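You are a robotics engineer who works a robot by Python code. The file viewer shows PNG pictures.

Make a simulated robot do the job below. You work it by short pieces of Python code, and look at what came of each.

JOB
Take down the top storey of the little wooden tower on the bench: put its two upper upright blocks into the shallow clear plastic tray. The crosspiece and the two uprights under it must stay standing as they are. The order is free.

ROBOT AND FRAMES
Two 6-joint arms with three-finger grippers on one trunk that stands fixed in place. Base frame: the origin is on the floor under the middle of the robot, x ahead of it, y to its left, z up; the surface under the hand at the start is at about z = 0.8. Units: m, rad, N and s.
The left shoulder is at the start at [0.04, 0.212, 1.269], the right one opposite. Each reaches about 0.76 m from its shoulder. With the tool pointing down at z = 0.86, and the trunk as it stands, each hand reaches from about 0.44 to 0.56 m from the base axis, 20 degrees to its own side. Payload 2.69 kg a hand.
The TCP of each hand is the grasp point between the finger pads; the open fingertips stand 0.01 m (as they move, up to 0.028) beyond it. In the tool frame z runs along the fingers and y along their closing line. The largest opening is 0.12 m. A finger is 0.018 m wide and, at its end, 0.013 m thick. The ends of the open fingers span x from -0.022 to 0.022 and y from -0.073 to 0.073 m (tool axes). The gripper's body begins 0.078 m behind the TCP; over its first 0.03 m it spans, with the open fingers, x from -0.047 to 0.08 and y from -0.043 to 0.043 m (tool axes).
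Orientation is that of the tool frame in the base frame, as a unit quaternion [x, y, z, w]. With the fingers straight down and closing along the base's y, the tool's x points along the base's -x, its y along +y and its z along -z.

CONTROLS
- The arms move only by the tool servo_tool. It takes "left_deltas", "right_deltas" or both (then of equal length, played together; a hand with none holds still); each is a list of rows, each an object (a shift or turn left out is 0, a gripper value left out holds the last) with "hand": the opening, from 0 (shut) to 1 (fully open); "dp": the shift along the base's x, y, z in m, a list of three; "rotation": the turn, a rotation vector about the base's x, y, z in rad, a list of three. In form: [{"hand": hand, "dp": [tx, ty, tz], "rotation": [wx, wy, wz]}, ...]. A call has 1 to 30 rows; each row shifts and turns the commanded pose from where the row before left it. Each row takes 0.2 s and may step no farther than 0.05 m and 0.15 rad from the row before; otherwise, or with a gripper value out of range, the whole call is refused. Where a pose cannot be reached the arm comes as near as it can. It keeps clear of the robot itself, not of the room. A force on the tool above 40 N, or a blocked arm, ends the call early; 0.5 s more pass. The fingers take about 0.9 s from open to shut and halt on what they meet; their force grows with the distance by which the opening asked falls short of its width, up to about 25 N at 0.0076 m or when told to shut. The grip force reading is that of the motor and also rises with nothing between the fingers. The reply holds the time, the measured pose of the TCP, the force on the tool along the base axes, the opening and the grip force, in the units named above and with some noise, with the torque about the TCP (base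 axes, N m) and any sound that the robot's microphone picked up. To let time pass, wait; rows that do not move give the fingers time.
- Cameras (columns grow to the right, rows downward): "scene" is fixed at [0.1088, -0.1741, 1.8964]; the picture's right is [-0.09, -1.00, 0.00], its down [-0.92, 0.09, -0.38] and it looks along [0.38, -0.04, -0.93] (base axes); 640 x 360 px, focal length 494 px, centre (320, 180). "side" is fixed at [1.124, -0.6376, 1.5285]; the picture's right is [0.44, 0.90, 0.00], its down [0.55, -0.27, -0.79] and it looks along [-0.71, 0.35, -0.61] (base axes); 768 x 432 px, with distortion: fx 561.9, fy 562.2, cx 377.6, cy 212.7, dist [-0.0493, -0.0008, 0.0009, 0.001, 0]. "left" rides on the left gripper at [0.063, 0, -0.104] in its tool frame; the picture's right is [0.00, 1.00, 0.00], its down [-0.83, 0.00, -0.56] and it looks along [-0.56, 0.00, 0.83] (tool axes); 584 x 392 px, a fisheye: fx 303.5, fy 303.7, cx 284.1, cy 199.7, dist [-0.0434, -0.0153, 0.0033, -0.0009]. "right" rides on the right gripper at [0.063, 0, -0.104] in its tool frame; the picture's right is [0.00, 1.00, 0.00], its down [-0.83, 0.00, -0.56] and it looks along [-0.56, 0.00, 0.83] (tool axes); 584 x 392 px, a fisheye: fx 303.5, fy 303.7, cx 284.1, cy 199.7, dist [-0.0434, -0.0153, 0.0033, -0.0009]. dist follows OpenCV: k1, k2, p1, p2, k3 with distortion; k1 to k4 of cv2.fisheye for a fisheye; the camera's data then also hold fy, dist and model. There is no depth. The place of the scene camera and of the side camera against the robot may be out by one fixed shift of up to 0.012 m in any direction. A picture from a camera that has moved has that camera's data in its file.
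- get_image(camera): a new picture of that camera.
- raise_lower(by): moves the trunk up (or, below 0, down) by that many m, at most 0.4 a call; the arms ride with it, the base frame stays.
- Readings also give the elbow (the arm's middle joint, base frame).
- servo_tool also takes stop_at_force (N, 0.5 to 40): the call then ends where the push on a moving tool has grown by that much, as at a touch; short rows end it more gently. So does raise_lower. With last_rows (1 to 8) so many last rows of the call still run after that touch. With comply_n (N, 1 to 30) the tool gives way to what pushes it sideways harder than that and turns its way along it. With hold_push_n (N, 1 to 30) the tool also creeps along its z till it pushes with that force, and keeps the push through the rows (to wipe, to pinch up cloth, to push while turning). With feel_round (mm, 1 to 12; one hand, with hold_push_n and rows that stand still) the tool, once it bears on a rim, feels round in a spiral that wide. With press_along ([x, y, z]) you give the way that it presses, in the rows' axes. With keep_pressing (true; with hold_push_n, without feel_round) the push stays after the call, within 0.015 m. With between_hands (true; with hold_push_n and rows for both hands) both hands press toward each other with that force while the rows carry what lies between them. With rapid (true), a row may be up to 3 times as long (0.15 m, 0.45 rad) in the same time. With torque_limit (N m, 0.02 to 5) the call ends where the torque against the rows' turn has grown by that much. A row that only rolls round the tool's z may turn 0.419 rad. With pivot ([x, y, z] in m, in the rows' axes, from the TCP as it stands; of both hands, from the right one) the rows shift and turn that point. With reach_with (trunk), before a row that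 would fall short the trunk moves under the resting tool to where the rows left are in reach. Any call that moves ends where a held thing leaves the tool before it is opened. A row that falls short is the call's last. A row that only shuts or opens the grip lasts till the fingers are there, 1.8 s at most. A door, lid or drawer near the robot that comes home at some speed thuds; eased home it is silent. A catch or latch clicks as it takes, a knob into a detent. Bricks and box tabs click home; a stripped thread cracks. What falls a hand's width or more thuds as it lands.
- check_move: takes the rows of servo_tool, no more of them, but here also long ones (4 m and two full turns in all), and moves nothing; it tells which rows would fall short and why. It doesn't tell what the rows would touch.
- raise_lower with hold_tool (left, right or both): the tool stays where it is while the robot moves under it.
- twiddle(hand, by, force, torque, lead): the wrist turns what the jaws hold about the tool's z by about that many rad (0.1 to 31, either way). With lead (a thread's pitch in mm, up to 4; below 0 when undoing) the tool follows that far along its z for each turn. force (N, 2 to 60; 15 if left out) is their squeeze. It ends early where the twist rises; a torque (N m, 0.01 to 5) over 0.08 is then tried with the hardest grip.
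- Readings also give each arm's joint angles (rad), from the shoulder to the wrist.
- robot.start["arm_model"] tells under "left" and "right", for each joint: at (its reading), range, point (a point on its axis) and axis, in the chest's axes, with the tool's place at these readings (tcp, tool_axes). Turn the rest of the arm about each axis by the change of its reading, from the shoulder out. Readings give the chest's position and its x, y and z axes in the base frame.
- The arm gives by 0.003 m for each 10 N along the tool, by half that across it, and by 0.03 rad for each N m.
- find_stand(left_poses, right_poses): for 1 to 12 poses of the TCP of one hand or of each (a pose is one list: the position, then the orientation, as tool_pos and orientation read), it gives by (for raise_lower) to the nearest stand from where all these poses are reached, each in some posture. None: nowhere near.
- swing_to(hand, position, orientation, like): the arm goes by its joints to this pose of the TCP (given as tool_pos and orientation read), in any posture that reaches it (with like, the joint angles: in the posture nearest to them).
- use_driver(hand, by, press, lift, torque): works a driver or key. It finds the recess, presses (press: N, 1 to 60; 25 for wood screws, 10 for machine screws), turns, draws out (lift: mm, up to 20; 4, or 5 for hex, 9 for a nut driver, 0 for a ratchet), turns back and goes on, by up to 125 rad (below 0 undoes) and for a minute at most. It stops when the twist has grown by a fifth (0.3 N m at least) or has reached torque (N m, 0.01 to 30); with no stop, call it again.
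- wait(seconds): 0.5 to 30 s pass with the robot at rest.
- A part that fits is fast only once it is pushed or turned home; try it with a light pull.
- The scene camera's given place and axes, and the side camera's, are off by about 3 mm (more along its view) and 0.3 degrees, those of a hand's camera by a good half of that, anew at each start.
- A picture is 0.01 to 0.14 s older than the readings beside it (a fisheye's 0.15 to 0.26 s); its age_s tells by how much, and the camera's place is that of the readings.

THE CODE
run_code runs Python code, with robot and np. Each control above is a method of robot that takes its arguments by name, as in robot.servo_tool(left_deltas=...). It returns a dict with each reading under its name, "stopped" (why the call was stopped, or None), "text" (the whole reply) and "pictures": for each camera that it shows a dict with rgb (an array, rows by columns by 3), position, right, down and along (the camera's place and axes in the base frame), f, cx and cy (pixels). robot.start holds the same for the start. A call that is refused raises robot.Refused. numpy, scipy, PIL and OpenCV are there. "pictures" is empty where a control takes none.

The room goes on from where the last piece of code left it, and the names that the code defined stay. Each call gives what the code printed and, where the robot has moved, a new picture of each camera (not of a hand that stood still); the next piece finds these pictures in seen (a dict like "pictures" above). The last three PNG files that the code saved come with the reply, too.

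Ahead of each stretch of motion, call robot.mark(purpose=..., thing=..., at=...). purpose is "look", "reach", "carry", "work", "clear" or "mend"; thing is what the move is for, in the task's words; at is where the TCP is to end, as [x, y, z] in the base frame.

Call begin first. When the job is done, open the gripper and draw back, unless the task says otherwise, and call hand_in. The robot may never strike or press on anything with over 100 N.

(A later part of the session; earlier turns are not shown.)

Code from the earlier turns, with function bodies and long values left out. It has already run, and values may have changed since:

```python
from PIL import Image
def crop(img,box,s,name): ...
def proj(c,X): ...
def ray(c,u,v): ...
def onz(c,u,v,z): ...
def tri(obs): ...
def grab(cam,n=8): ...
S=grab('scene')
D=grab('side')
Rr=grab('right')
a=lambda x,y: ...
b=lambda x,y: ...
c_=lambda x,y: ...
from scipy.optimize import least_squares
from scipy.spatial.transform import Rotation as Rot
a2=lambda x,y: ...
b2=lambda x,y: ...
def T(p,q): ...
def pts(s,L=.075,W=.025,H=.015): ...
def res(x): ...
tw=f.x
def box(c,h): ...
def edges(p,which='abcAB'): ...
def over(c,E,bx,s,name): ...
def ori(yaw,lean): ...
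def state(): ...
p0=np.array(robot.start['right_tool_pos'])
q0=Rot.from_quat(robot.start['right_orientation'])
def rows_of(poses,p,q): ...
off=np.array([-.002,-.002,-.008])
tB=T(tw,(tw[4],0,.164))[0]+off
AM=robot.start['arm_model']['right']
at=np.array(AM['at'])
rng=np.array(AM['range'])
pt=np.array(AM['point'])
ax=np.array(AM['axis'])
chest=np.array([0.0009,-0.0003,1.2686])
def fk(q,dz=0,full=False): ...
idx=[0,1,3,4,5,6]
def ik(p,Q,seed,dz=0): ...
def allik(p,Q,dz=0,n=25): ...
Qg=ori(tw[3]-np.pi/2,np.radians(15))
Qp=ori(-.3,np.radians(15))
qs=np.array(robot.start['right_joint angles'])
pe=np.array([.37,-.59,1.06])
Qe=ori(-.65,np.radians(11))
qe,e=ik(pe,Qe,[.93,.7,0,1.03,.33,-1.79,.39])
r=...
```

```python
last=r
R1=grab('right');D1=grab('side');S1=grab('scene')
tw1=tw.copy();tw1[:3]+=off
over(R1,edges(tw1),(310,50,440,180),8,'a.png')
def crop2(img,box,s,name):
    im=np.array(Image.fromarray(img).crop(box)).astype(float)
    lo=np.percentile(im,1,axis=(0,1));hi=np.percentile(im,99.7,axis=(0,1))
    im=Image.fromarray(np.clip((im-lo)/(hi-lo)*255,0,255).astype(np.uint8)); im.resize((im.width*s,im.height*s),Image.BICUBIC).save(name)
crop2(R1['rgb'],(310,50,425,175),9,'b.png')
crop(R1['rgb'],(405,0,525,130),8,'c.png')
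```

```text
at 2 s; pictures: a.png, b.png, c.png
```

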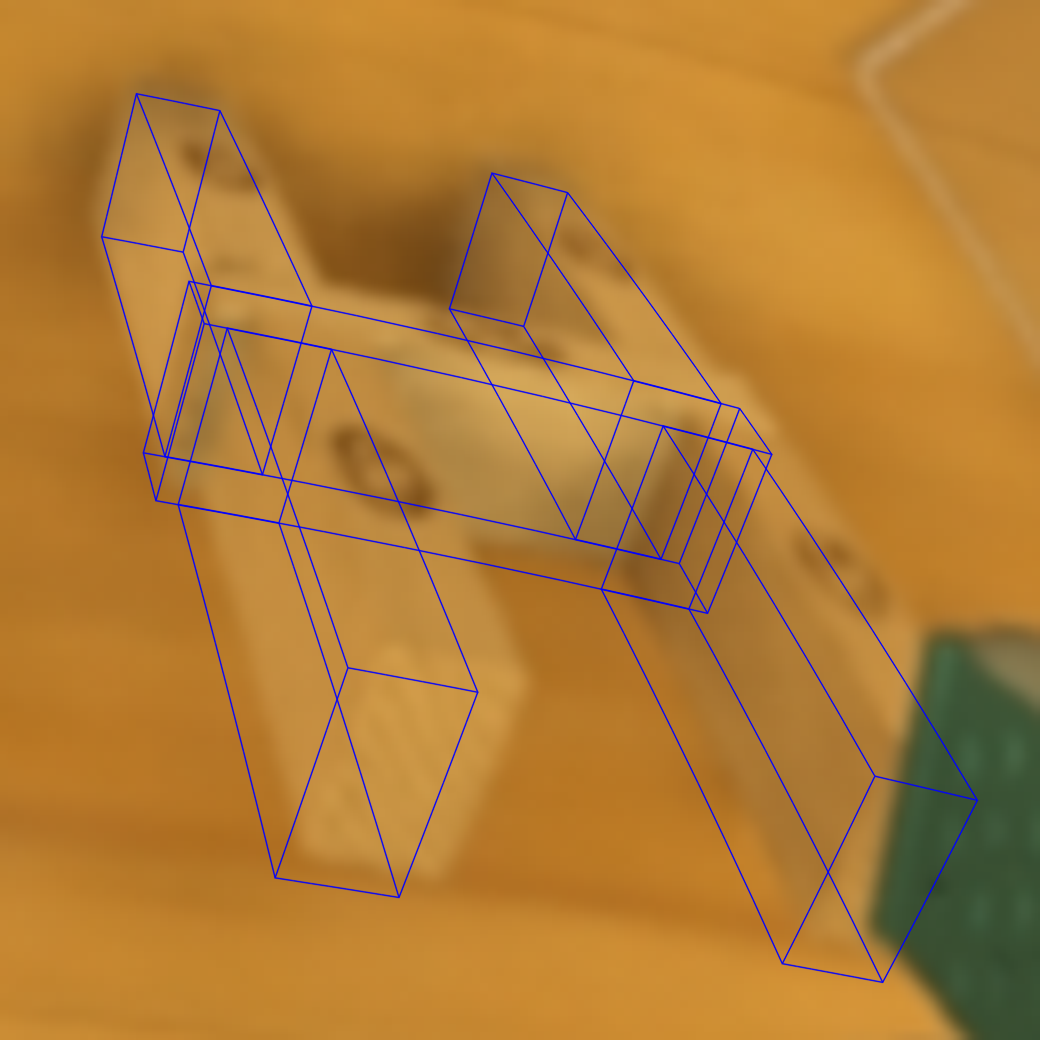

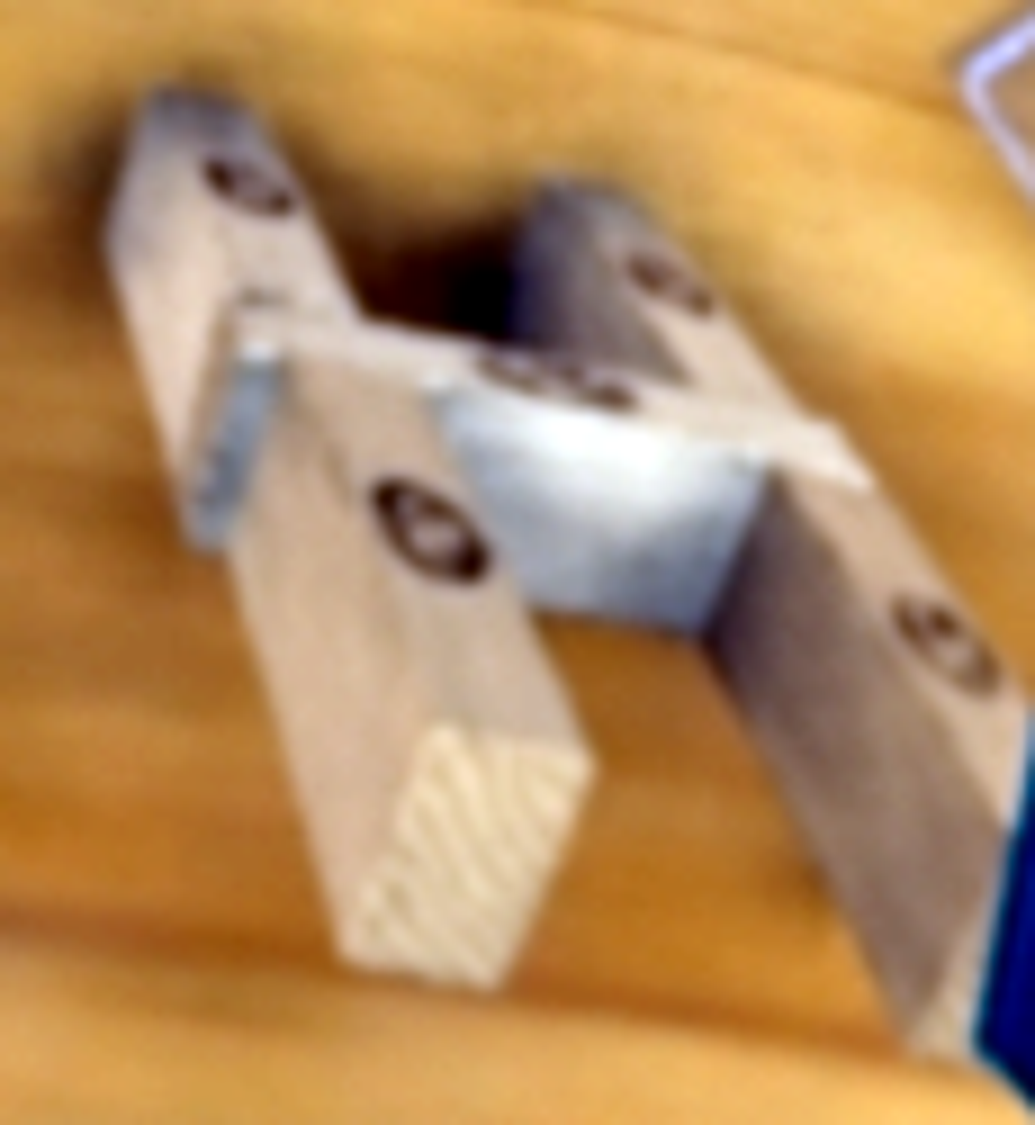

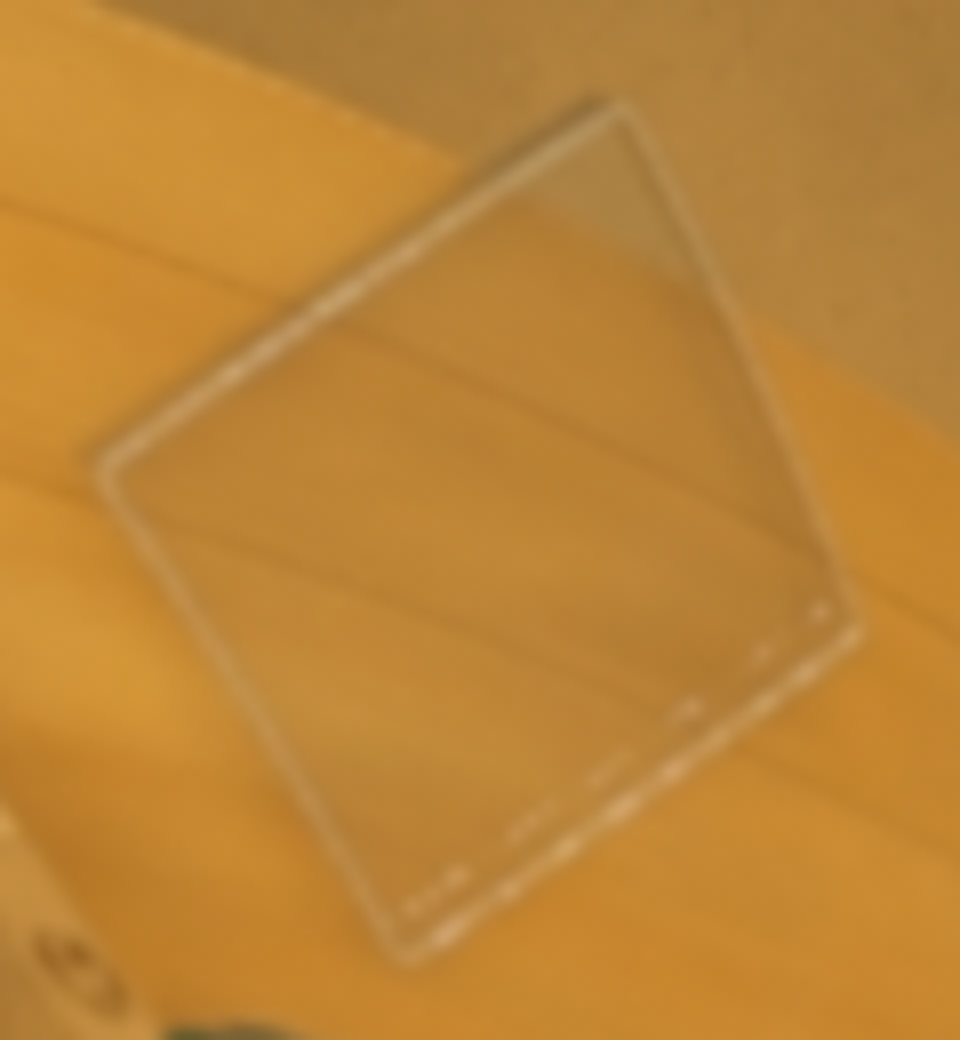

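```python
def px(x0,y0,s): return lambda x,y:(x0+x/s-.5,y0+y/s-.5)
cams={'S':S,'D':D,'R0':Rr,'R1':R1}
OB=[]
def add(cam,f,d,sg=.5):
    for k,v in d.items(): OB.append((cam,k,np.array(f(*v)),sg))
# block corner keys: (block, su, sv, depth from the top in lengths)
add('S',px(445,150,13),{('A',-1,1,0):(826,415),('A',1,1,0):(750,358),('B',-1,1,0):(521,200),('B',1,1,0):(445,143),('A',-1,-1,0):(735,531),('B',-1,-1,0):(428,314),('B',1,-1,0):(356,258)},.35)
add('D',px(200,235,10),{('A',-1,1,0):(102,148),('A',1,1,0):(182,174),('A',1,-1,0):(274,76),('B',-1,1,0):(430,238),('B',1,1,0):(514,263),('B',1,-1,0):(599,158)},.35)
add('R0',px(340,205,7),{('A',1,-1,0):(500,785),('A',1,1,0):(383,850),('A',-1,1,0):(348,820),('A',-1,-1,0):(468,752),'t_nr':(597,325),'t_fr':(520,625),'sp4':(222,643),'sp1':(277,778)},.7)
add('R1',px(310,50,9),{('A',-1,-1,0):(436,722),('A',1,-1,0):(598,760),('A',1,1,0):(494,994),('A',-1,1,0):(340,960),('B',-1,1,0):(910,1048),('B',-1,-1,1):(770,462),('B',-1,1,1):(698,632)},.7)
add('S',px(355,115,7),{'t_fr':(443,267),'t_fl':(96,346),'t_nl':(191,658),'t_nr':(545,574),'sp1':(580,91),'sp2':(524,123),'sp3':(646,290),'sp4':(705,257)})
add('D',px(190,230,6),{'t_fr':(862,765),'t_fl':(1240,567),'t_nl':(1020,317),'t_nr':(649,490),'sp1':(730,1028),'sp2':(797,964),'sp3':(588,810),'sp4':(518,868)})
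add('R1',px(405,0,8),{'t_nr':(100,470),'t_nl':(621,102),'t_fl':(860,635),'t_fr':(405,964)},.7)
free={'t_fr':[.596,-.456,.82],'t_fl':[.578,-.335,.82],'t_nl':[.464,-.35,.82],'t_nr':[.48,-.472,.82],'sp1':[.657,-.515,.825],'sp2':[.647,-.493,.825],'sp3':[.58,-.524,.825],'sp4':[.59,-.546,.825]}
FK=list(free)
def adj(c,e,sh=0):
    c=dict(c);R=np.array([c['right'],c['down'],c['along']]).T
    c['position']=c['position']+R@e[:3]+sh;R=R@Rot.from_rotvec(e[3:]).as_matrix()
    c['right'],c['down'],c['along']=R.T;return c
def camof(n,x,c=None):
    c=c or cams[n]
    if n[0]=='S':return adj(c,x[3:9],x[:3])
    if n[0]=='D':return adj(c,x[9:15],x[:3])
    return adj(c,x[15:21])
def point(k,x):
    if isinstance(k,str): i=30+3*FK.index(k);return x[i:i+3]
    b=x[21:24] if k[0]=='A' else x[24:27]
    return T([b[0],b[1],x[27],b[2]],(k[1]*x[28]/2,k[2]*x[29]/2,-.075*k[3]))[0]
sig=np.r_[[.006]*3,[.002,.002,.004],[.004]*3,[.002,.002,.004],[.004]*3,[.0011,.0011,.002],[.0025]*3]
def bres(x):
    C={n:camof(n,x) for n in cams}
    return np.concatenate([(proj(C[n],point(k,x))[0]-uv)/sg for n,k,uv,sg in OB]+[x[:21]/sig])
def ba(x0):
    f=least_squares(bres,x0,x_scale=.001);x=f.x;sd=np.sqrt(np.diag(np.linalg.inv(f.jac.T@f.jac)))
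    print('rms',f.fun.std(),'max',np.abs(f.fun).max());print('shift',x[:3],'hand',x[15:21]);print('A',x[21:24],sd[21:24]);print('B',x[24:27],sd[24:27]);print('top,H,W',x[27:30],sd[27:30]);print(x[30:].reshape(-1,3));return x
X=ba(np.r_[np.zeros(21),.44,-.575,.76,.48,-.536,.76,.97,.015,.025,np.ravel(list(free.values()))])
```

```text
rms 0.48776340353879166 max 1.193799155311735
shift [ 0.0008  0.002  -0.0052] hand [ 0.0009  0.0005  0.0018  0.0017  0.002  -0.0003]
A [ 0.4424 -0.5705  0.7299] [0.0009 0.0013 0.014 ]
B [ 0.4824 -0.5311  0.7539] [0.001  0.0013 0.0164]
top,H,W [0.9653 0.0145 0.0246] [0.0017 0.0003 0.0003]
[[ 0.5952 -0.4535  0.8111]
 [ 0.5777 -0.3326  0.81  ]
 [ 0.4626 -0.348   0.8101]
 [ 0.4801 -0.4699  0.8105]
 [ 0.6568 -0.5129  0.8147]
 [ 0.6463 -0.4914  0.8137]
 [ 0.5794 -0.5223  0.8126]
 [ 0.5895 -0.5446  0.8135]]
at 2 s; pictures: none, as the robot has not moved
```

```python
from scipy.spatial.transform import Slerp
LEAN=np.radians(15)
def cur(): return np.array(last['right_tool_pos']),Rot.from_quat(last['right_orientation'])
def grasp_pose(b,top):
    Q=ori(b[2]-np.pi/2,LEAN);return np.array([b[0],b[1],top-.015])-Q.apply([0,0,.013]),Q
def ease(n): s=np.arange(1,n+1)/n;return s*s*(3-2*s)
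def bez(Pn,s):
    Pn=[np.array(p,float) for p in Pn]
    while len(Pn)>1: Pn=[(1-s)*a_+s*b_ for a_,b_ in zip(Pn,Pn[1:])]
    return Pn[0]
def curve(Pn,Qa,Qb,n,h=None):
    sl=Slerp([0,1],Rot.concatenate([Qa,Qb]))
    return [(bez(Pn,s),sl(s),None if h is None else h[0]+(h[1]-h[0])*min(1,(i+1)/(n-1))) for i,s in enumerate(ease(n))]
def show(r): print({k:r[k] for k in r if k.startswith('right_') or k in('time_s','stopped') or 'sound' in k}, [l for l in r['text'].split('\n') if not l.startswith(('left_','right_','chest axes','time_s','trunk'))])
gB,QB=grasp_pose(X[24:27],X[27]);hB=gB-QB.apply([0,0,.055])
p,Q=cur()
rows=rows_of(curve([p,hB+[-.01,0,.035],hB],Q,QB,7,(1,.3)),p,Q)
print(robot.check_move(right_deltas=rows)['text'])
robot.mark(purpose='reach',thing='left upper upright block',at=gB.tolist())
last=robot.servo_tool(right_deltas=rows);show(last);print(hB,QB.as_quat())
R2=grab('right');cams['R2']=R2
def bedges(x,w='AB'):
    E=[]
    for n in w:
        ks=[(n,i,j,k) for i in(-1,1) for j in(-1,1) for k in(0,1)]
        E+=[(point(ks[i],x),point(ks[j],x)) for i in range(8) for j in range(i) if bin(i^j).count('1')==1]
    return E
over(camof('R2',X),bedges(X),(140,60,380,260),5,'a.png');crop2(R2['rgb'],(140,60,380,260),5,'b.png')
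```

```text
every row is in reach
{'stopped': None, 'time_s': 4.0, 'right_tool_pos': [0.4708, -0.5184, 1.014], 'right_orientation': [0.391, 0.911, -0.051, 0.119], 'right_contact_force': [-0.1, -0.8, -0.7], 'right_wrist_torque': [0.03, 0.02, 0.01], 'right_gripper_width': 0.0357, 'right_finger_force': 0.1, 'right_joint angles': [0.819, 0.7, 0.0, 1.176, 0.389, -1.836, 0.476], 'right_elbow': [0.2234, -0.3992, 1.1355]} ["right joints allow a turn about the tool's z of: [2.443, -3.491]", 'chest position: [0.0009, -0.0002, 1.2686]']
[ 0.4703 -0.5182  1.016 ] [ 0.3938  0.9099 -0.0518  0.1198]
at 4 s; pictures: scene, right, side, a.png, b.png
```

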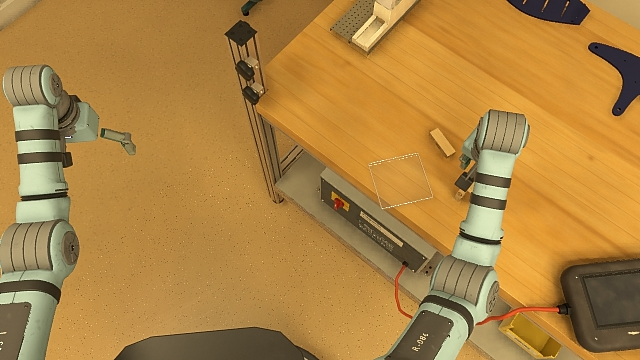

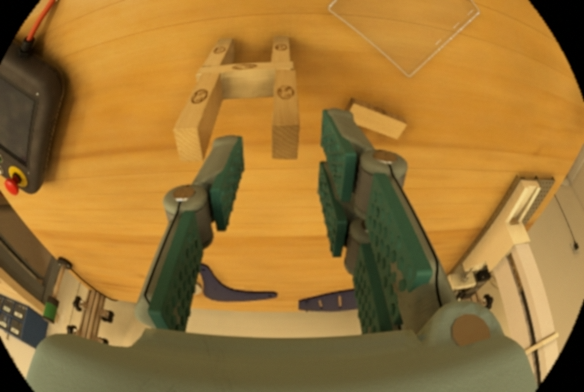

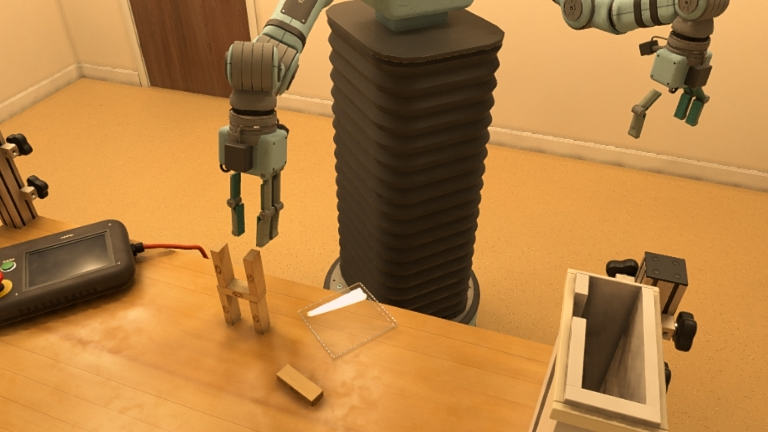

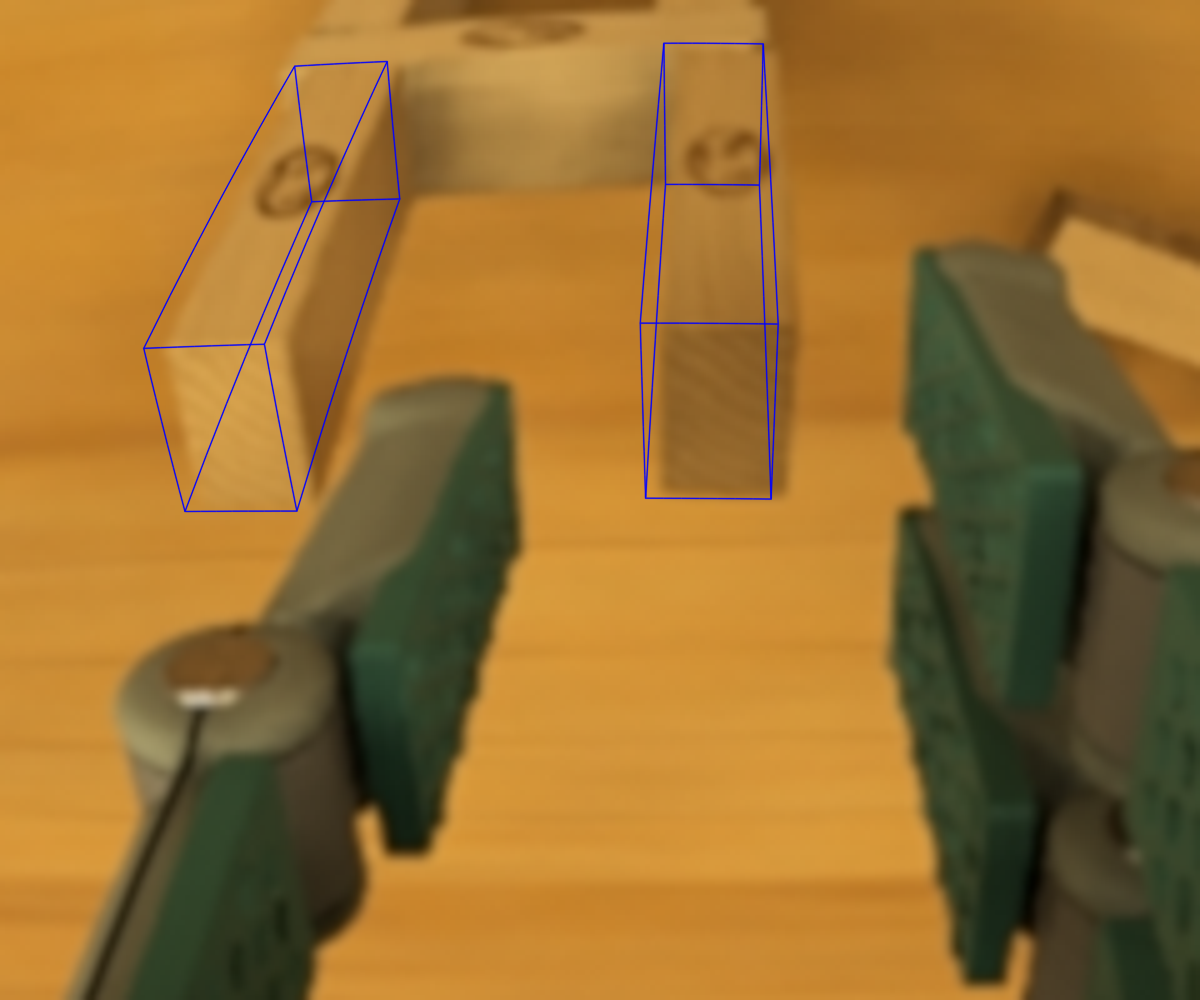

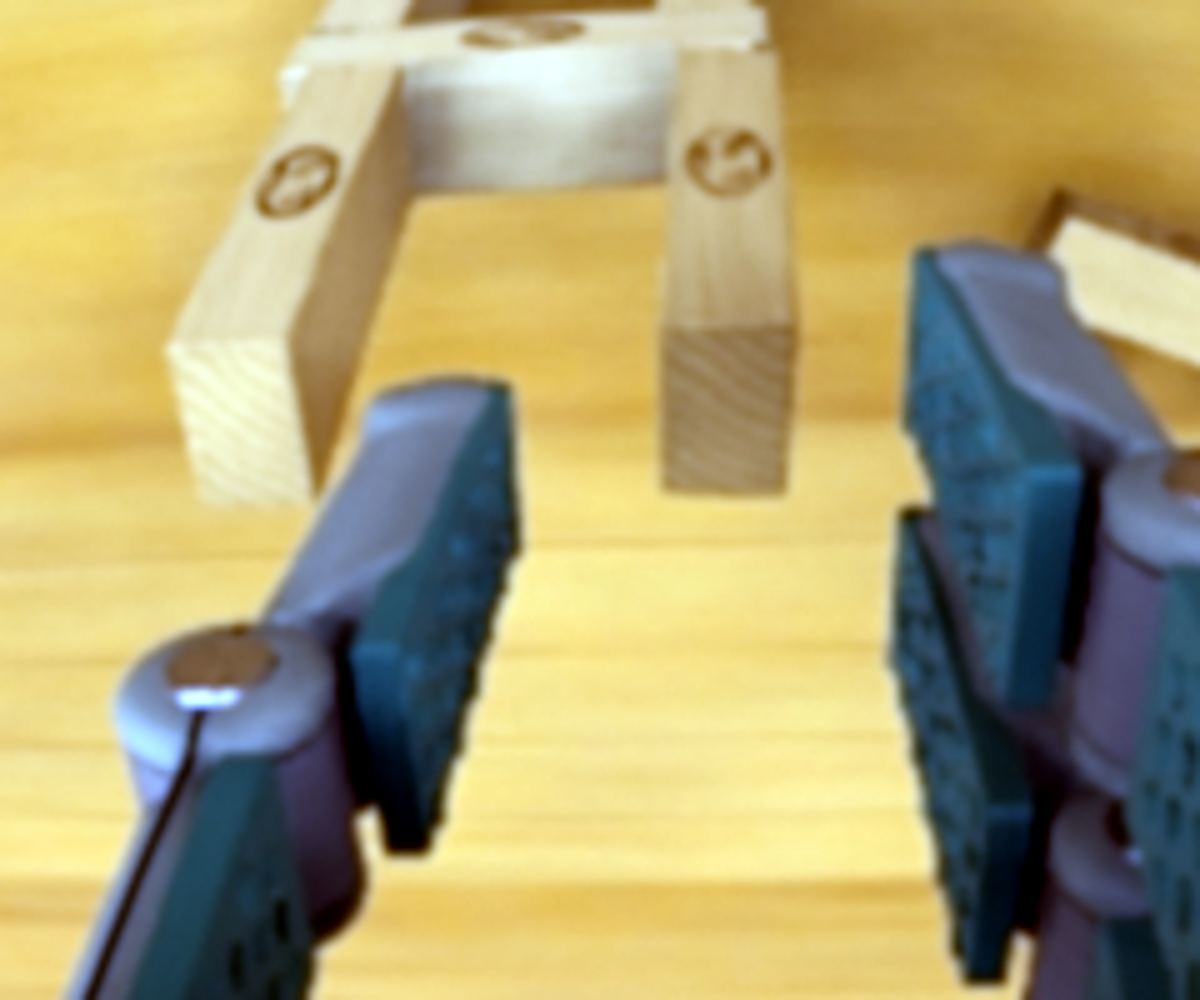

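```python
for i in range(4):
    c=robot.get_image(camera='right')['pictures']['right'];print(c['position'],c['right'],c['along'])
p,Q=cur();print('cam in tool',Q.inv().apply(R2['position']-p),Q.inv().apply(R2['right']),Q.inv().apply(R2['along']))
print('cam in tool 0',q0.inv().apply(Rr['position']-p0),q0.inv().apply(Rr['right']),q0.inv().apply(Rr['along']))
f5=px(140,60,5)
add('R2',f5,{('A',-1,-1,0):(167,343),('A',1,-1,0):(289,338),('A',1,1,0):(314,503),('A',-1,1,0):(204,505),('B',-1,-1,0):(661,326),('B',1,-1,0):(798,326),('B',1,1,0):(787,494),('B',-1,1,0):(663,491),('B',-1,-1,1):(678,48),('B',1,-1,1):(777,50),('A',1,-1,1):(401,63),('A',1,1,1):(414,197)},.4)
X=ba(X)
C=camof('R2',X)
for t,uv in [((.009,-.01785,.027),(510,383)),((-.009,-.01785,.027),(521,552)),((.022,.01785,.027),(915,250)),((.004,.01785,.027),(905,432)),((-.004,.01785,.027),(899,510)),((-.022,.01785,.027),(890,665))]:
    print(t,proj(C,p+Q.apply(t))[0]-f5(*uv))
for n,b_ in(('A',X[21:24]),('B',X[24:27])):print(n,Q.inv().apply(np.array([b_[0],b_[1],X[27]])-p))
over(C,bedges(X),(140,60,380,260),5,'a.png')
```

```text
[ 0.4108 -0.4552  1.0988] [ 0.7232  0.6907 -0.0018] [ 0.5177 -0.5438 -0.6604]
[ 0.4108 -0.4552  1.0988] [ 0.7232  0.6907 -0.0018] [ 0.5177 -0.5438 -0.6604]
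[ 0.4108 -0.4552  1.0988] [ 0.7232  0.6907 -0.0018] [ 0.5177 -0.5438 -0.6604]
[ 0.4108 -0.4552  1.0988] [ 0.7232  0.6907 -0.0018] [ 0.5177 -0.5438 -0.6604]
cam in tool [ 0.0624  0.0001 -0.1043] [0.0029 1.     0.0012] [-0.556   0.0005  0.8311]
cam in tool 0 [ 0.0611 -0.     -0.1043] [ 0.0037  1.     -0.0003] [-0.5553  0.0024  0.8317]
rms 0.645975455896871 max 1.9506366186879072
shift [ 0.0037  0.0018 -0.006 ] hand [0.001  0.0004 0.0023 0.0042 0.0008 0.001 ]
A [ 0.4444 -0.5704  0.7242] [0.0007 0.0012 0.0071]
B [ 0.4851 -0.531   0.7449] [0.0007 0.0012 0.007 ]
top,H,W [0.9619 0.0146 0.0243] [0.0014 0.0001 0.0002]
[[ 0.5978 -0.4528  0.8071]
 [ 0.5802 -0.3314  0.8062]
 [ 0.4645 -0.3467  0.8061]
 [ 0.4821 -0.4692  0.8063]
 [ 0.6597 -0.5125  0.8107]
 [ 0.6492 -0.4908  0.8097]
 [ 0.582  -0.5219  0.8085]
 [ 0.5922 -0.5443  0.8095]]
(0.009, -0.01785, 0.027) [1.3292 1.7471]
(-0.009, -0.01785, 0.027) [1.3125 2.1354]
(0.022, 0.01785, 0.027) [-0.7387  1.7114]
(0.004, 0.01785, 0.027) [-0.7162  1.8701]
(-0.004, 0.01785, 0.027) [-0.4474  1.4905]
(-0.022, 0.01785, 0.027) [-0.7819  2.137 ]
A [-0.0055 -0.055   0.0554]
B [-0.005   0.0016  0.0552]
at 4 s; pictures: a.png
```

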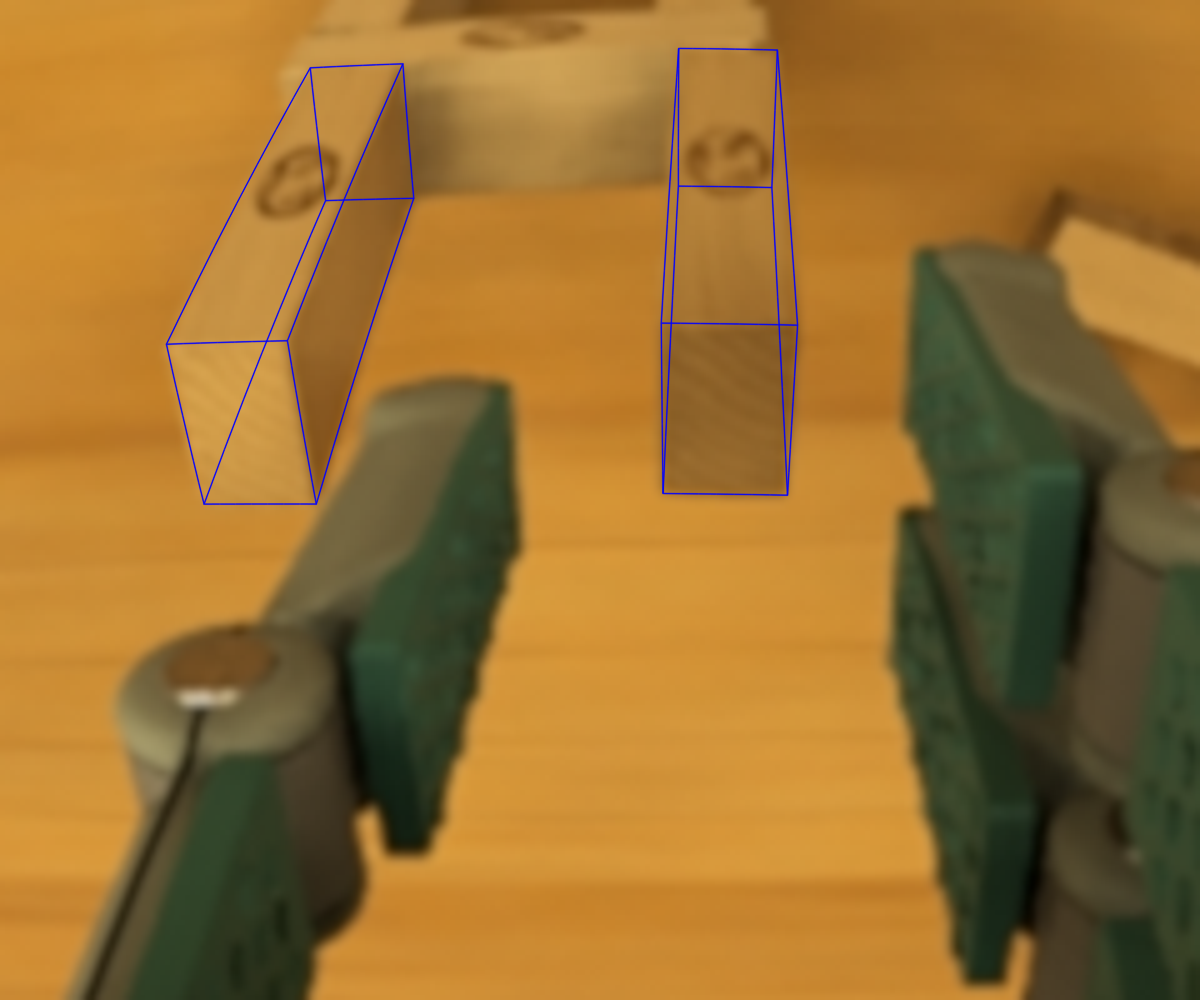

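```python
TOP=.963
gB,QB=grasp_pose(X[24:27],TOP)
p,Q=cur()
rows=rows_of(curve([p,gB-QB.apply([0,0,.027]),gB],Q,QB,5),p,Q)
last=robot.servo_tool(right_deltas=rows);show(last);print(gB,QB.as_quat())
R3=grab('right');cams['R3']=R3
over(camof('R3',X),bedges(X),(170,70,390,280),5,'a.png')
p,Q=cur();print(Q.inv().apply(np.r_[X[24:26],TOP]-p))
crop(grab('side')['rgb'],(190,190,310,345),7,'b.png')
```

```text
{'stopped': None, 'time_s': 5.5, 'right_tool_pos': [0.4823, -0.5283, 0.9604], 'right_orientation': [0.399, 0.907, -0.054, 0.121], 'right_contact_force': [0.1, 0.1, -0.7], 'right_wrist_torque': [0.03, 0.03, -0.01], 'right_gripper_width': 0.0357, 'right_finger_force': 0.1, 'right_joint angles': [0.801, 0.654, 0.0, 0.988, 0.339, -1.634, 0.449], 'right_elbow': [0.2273, -0.39, 1.1281]} ["right joints allow a turn about the tool's z of: [2.443, -3.316]", 'chest position: [0.0011, -0.0001, 1.2686]']
[ 0.4828 -0.5286  0.9606] [ 0.3979  0.9081 -0.0524  0.1196]
[-0.0044  0.0002 -0.0015]
at 5 s; pictures: scene, right, side, a.png, b.png
```

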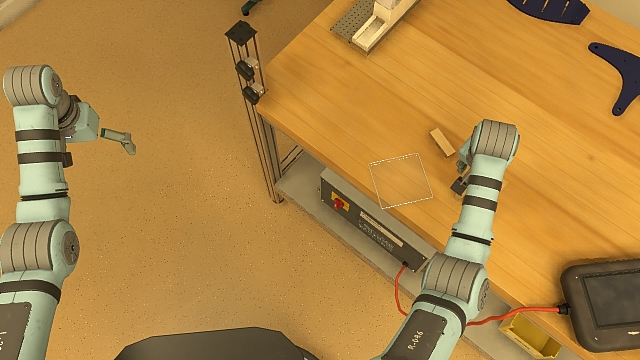

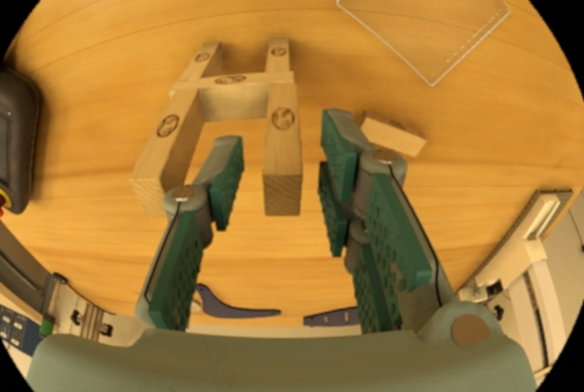

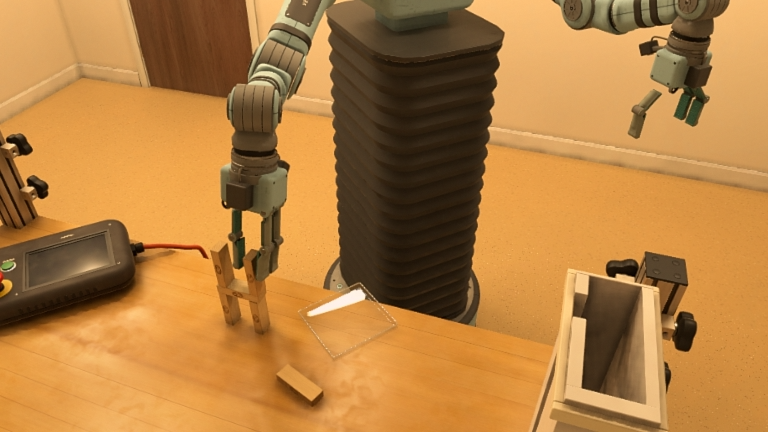

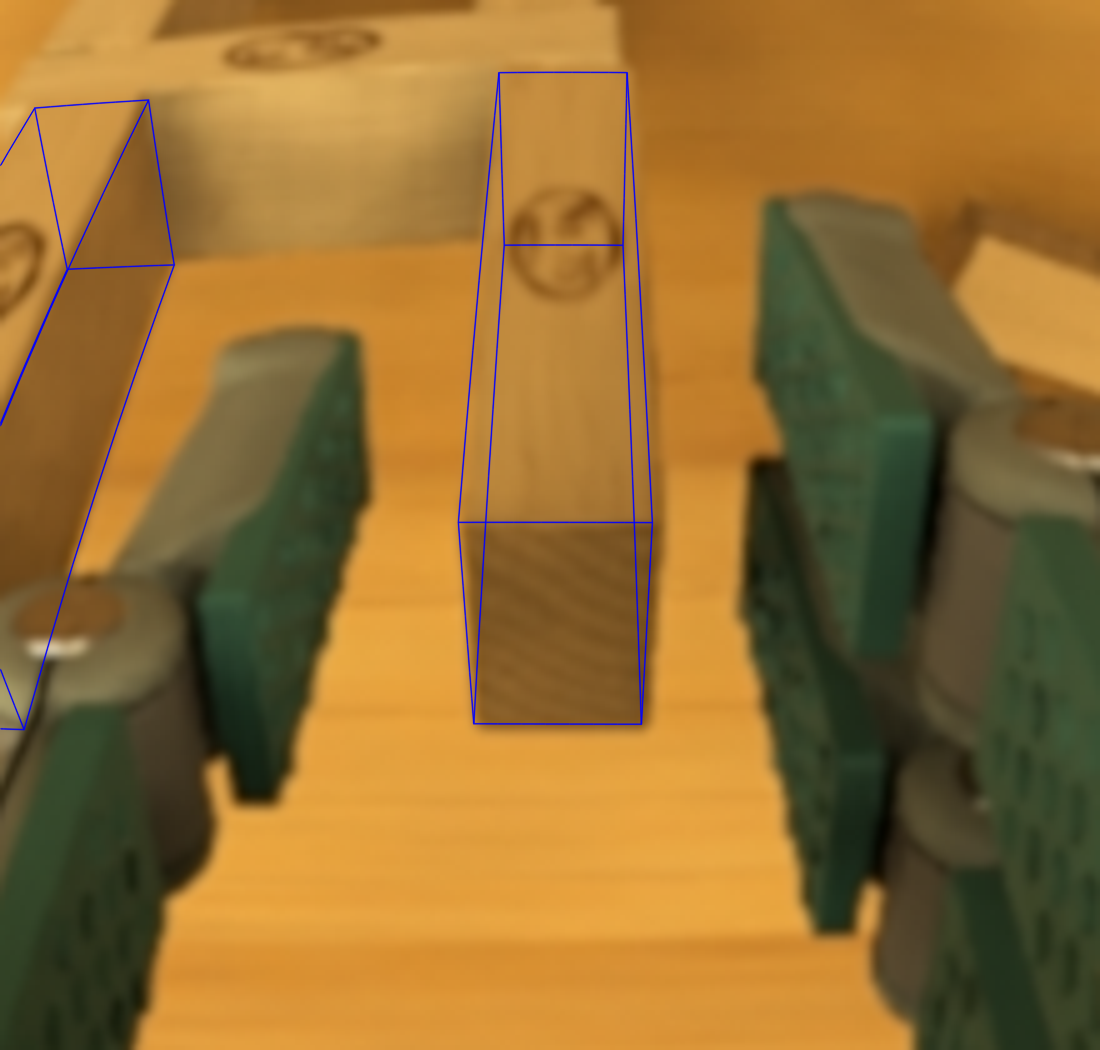

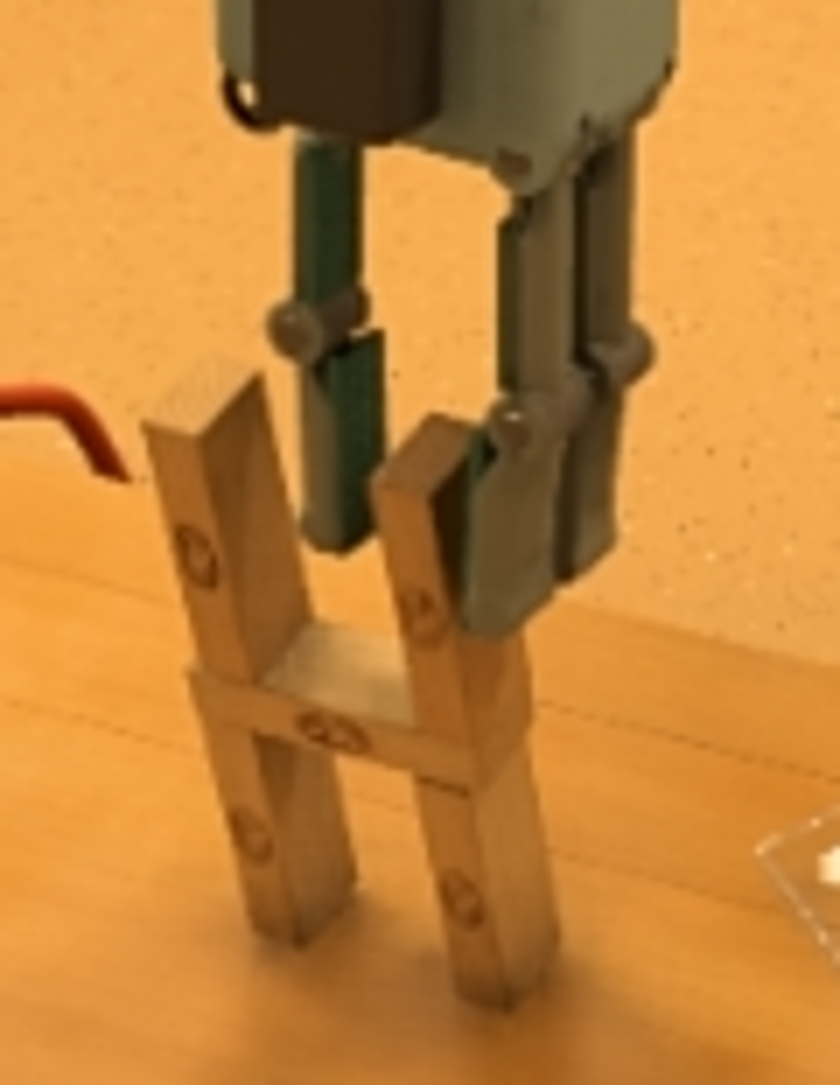

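```python
p,Q=cur();uy=Q.apply([0,1,0])
last=robot.servo_tool(right_deltas=[{'hand':.22,'dp':(uy*.0005).tolist()},{'hand':.165},{'hand':.125},{'hand':.085},{'hand':.0}]);show(last)
R4=grab('right');gripB=cur()
over(camof('R',X,R4),bedges(X),(170,30,390,250),5,'a.png')
```

```text
{'stopped': None, 'time_s': 7.4, 'right_tool_pos': [0.4822, -0.5269, 0.9628], 'right_orientation': [0.399, 0.907, -0.054, 0.121], 'right_contact_force': [-0.6, 0.4, 0.2], 'right_mean force': [-0.07, 0.06, -0.05], 'right_wrist_torque': [0.0, -0.01, -0.02], 'right_gripper_width': 0.0155, 'right_finger_force': 15.4, 'right_joint angles': [0.808, 0.651, 0.0, 0.983, 0.333, -1.635, 0.445], 'right_elbow': [0.2275, -0.3891, 1.1318]} ["right joints allow a turn about the tool's z of: [2.443, -3.316]", 'chest position: [0.001, -0.0002, 1.2685]']
at 7 s; pictures: scene, right, side, a.png
```

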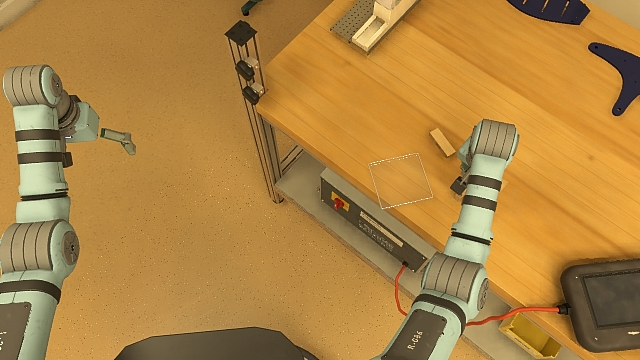

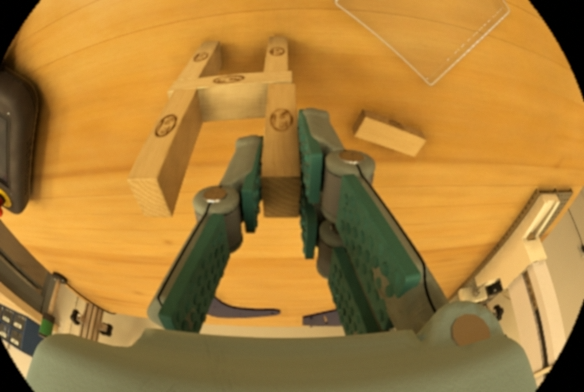

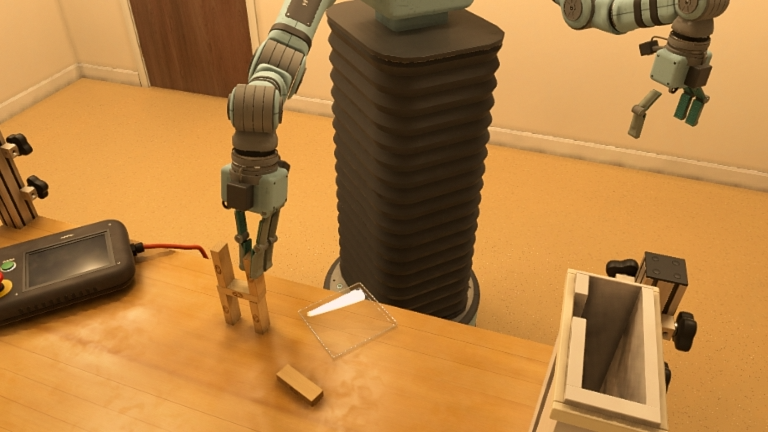

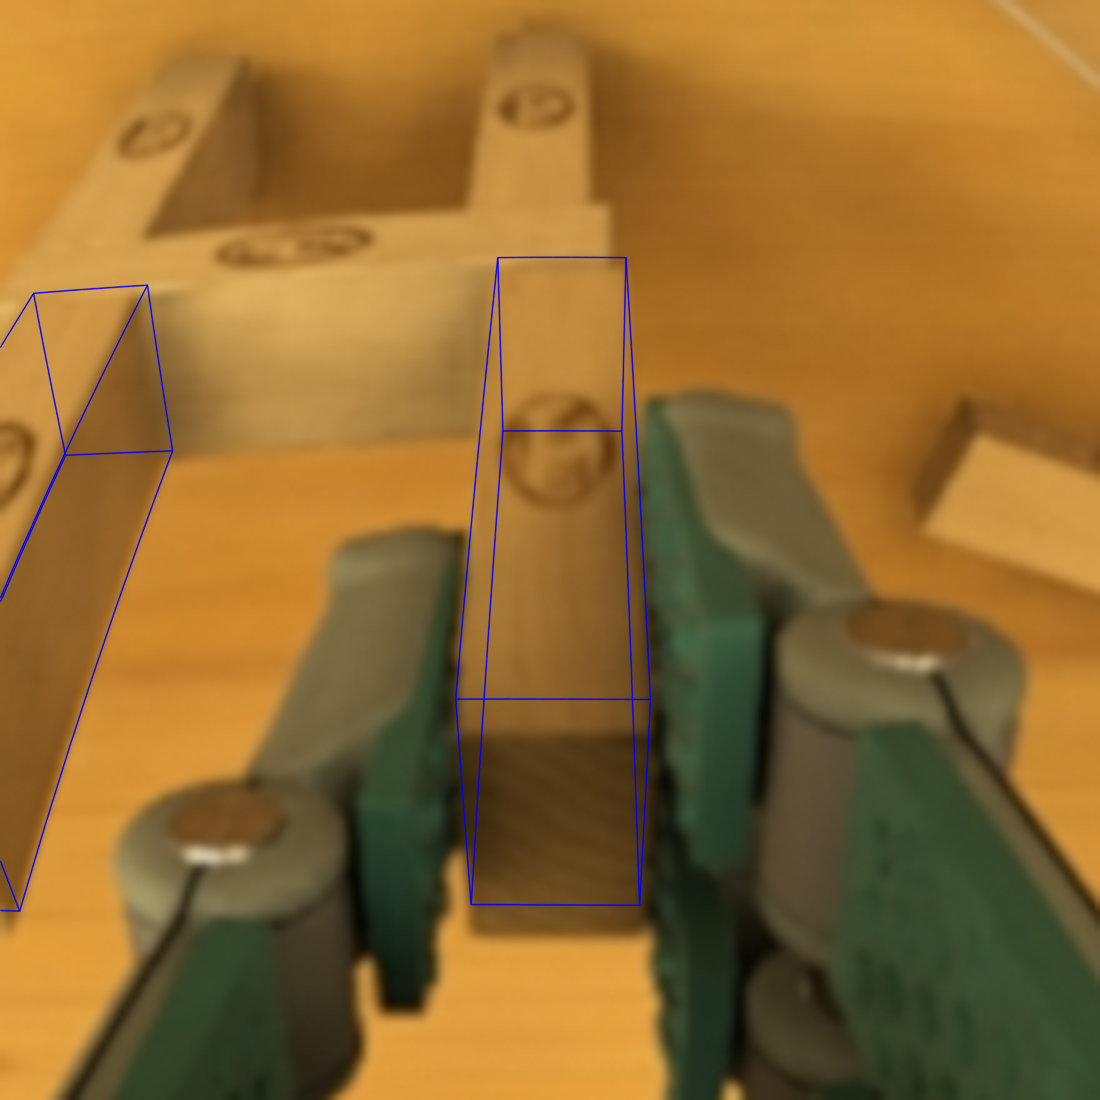

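```python
tc=np.array([.530,-.4005]);YP=-.35
uP=np.array([-np.sin(YP),np.cos(YP)])
plB,QP=grasp_pose(np.r_[tc+.027*uP,YP+np.pi/2],TOP-.0875)
plA,_=grasp_pose(np.r_[tc-.027*uP,YP+np.pi/2],TOP-.0875)
p,Q=cur()
up=np.array([0,0,1.])
W=[(p+up*.003,Q,None),(p+up*.010,Q,None)]
s_=np.linspace(0,1,10)[1:];s_=np.sin(s_*np.pi/2)*.55+ease(9)*.45
sl=Slerp([0,1],Rot.concatenate([Q,QP]))
W+=[(bez([p+up*.010,p+up*.04,plB+up*.12,plB+up*.008],s),sl(min(1,s*s*(3-2*s))),None) for s in s_]
rows=rows_of(W,p,Q)
for w,r_ in zip(W,rows): print(w[0],np.linalg.norm(r_['dp']).round(3),np.linalg.norm(r_['rotation']).round(3))
ck=robot.check_move(right_deltas=rows)['text'];print(ck)
assert 'every row' in ck
robot.mark(purpose='carry',thing='left upper upright block',at=plB.tolist())
last=robot.servo_tool(right_deltas=rows);show(last);print(plB,QP.as_quat())
crop(grab('side')['rgb'],(190,210,410,380),6,'b.png')
```

```text
[ 0.4822 -0.5269  0.9658] 0.003 0.0
[ 0.4822 -0.5269  0.9728] 0.007 0.0
[ 0.484  -0.5217  0.9812] 0.01 0.016
[ 0.4903 -0.5039  0.9868] 0.02 0.056
[ 0.5005 -0.4749  0.986 ] 0.031 0.091
[ 0.5125 -0.441   0.9767] 0.037 0.106
[ 0.5233 -0.4102  0.9586] 0.037 0.097
[ 0.531  -0.3885  0.9343] 0.033 0.068
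[ 0.5349 -0.3775  0.9088] 0.028 0.035
[ 0.536  -0.3742  0.8889] 0.02 0.01
[ 0.5361 -0.374   0.8811] 0.008 0.001
every row is in reach
{'stopped': None, 'time_s': 10.1, 'right_tool_pos': [0.5362, -0.3735, 0.8811], 'right_orientation': [0.173, 0.976, -0.025, 0.127], 'right_contact_force': [0.3, 0.4, 0.2], 'right_wrist_torque': [-0.01, 0.02, 0.01], 'right_gripper_width': 0.0155, 'right_finger_force': 15.3, 'right_joint angles': [0.74, 0.318, 0.0, 0.969, 0.188, -1.473, 0.169], 'right_elbow': [0.2485, -0.3072, 1.0815]} ["right joints allow a turn about the tool's z of: [2.793, -3.142]", 'chest position: [0.0009, -0.0001, 1.2686]']
[ 0.5361 -0.374   0.8731] [ 0.1726  0.9763 -0.0227  0.1285]
at 10 s; pictures: scene, right, side, b.png
```

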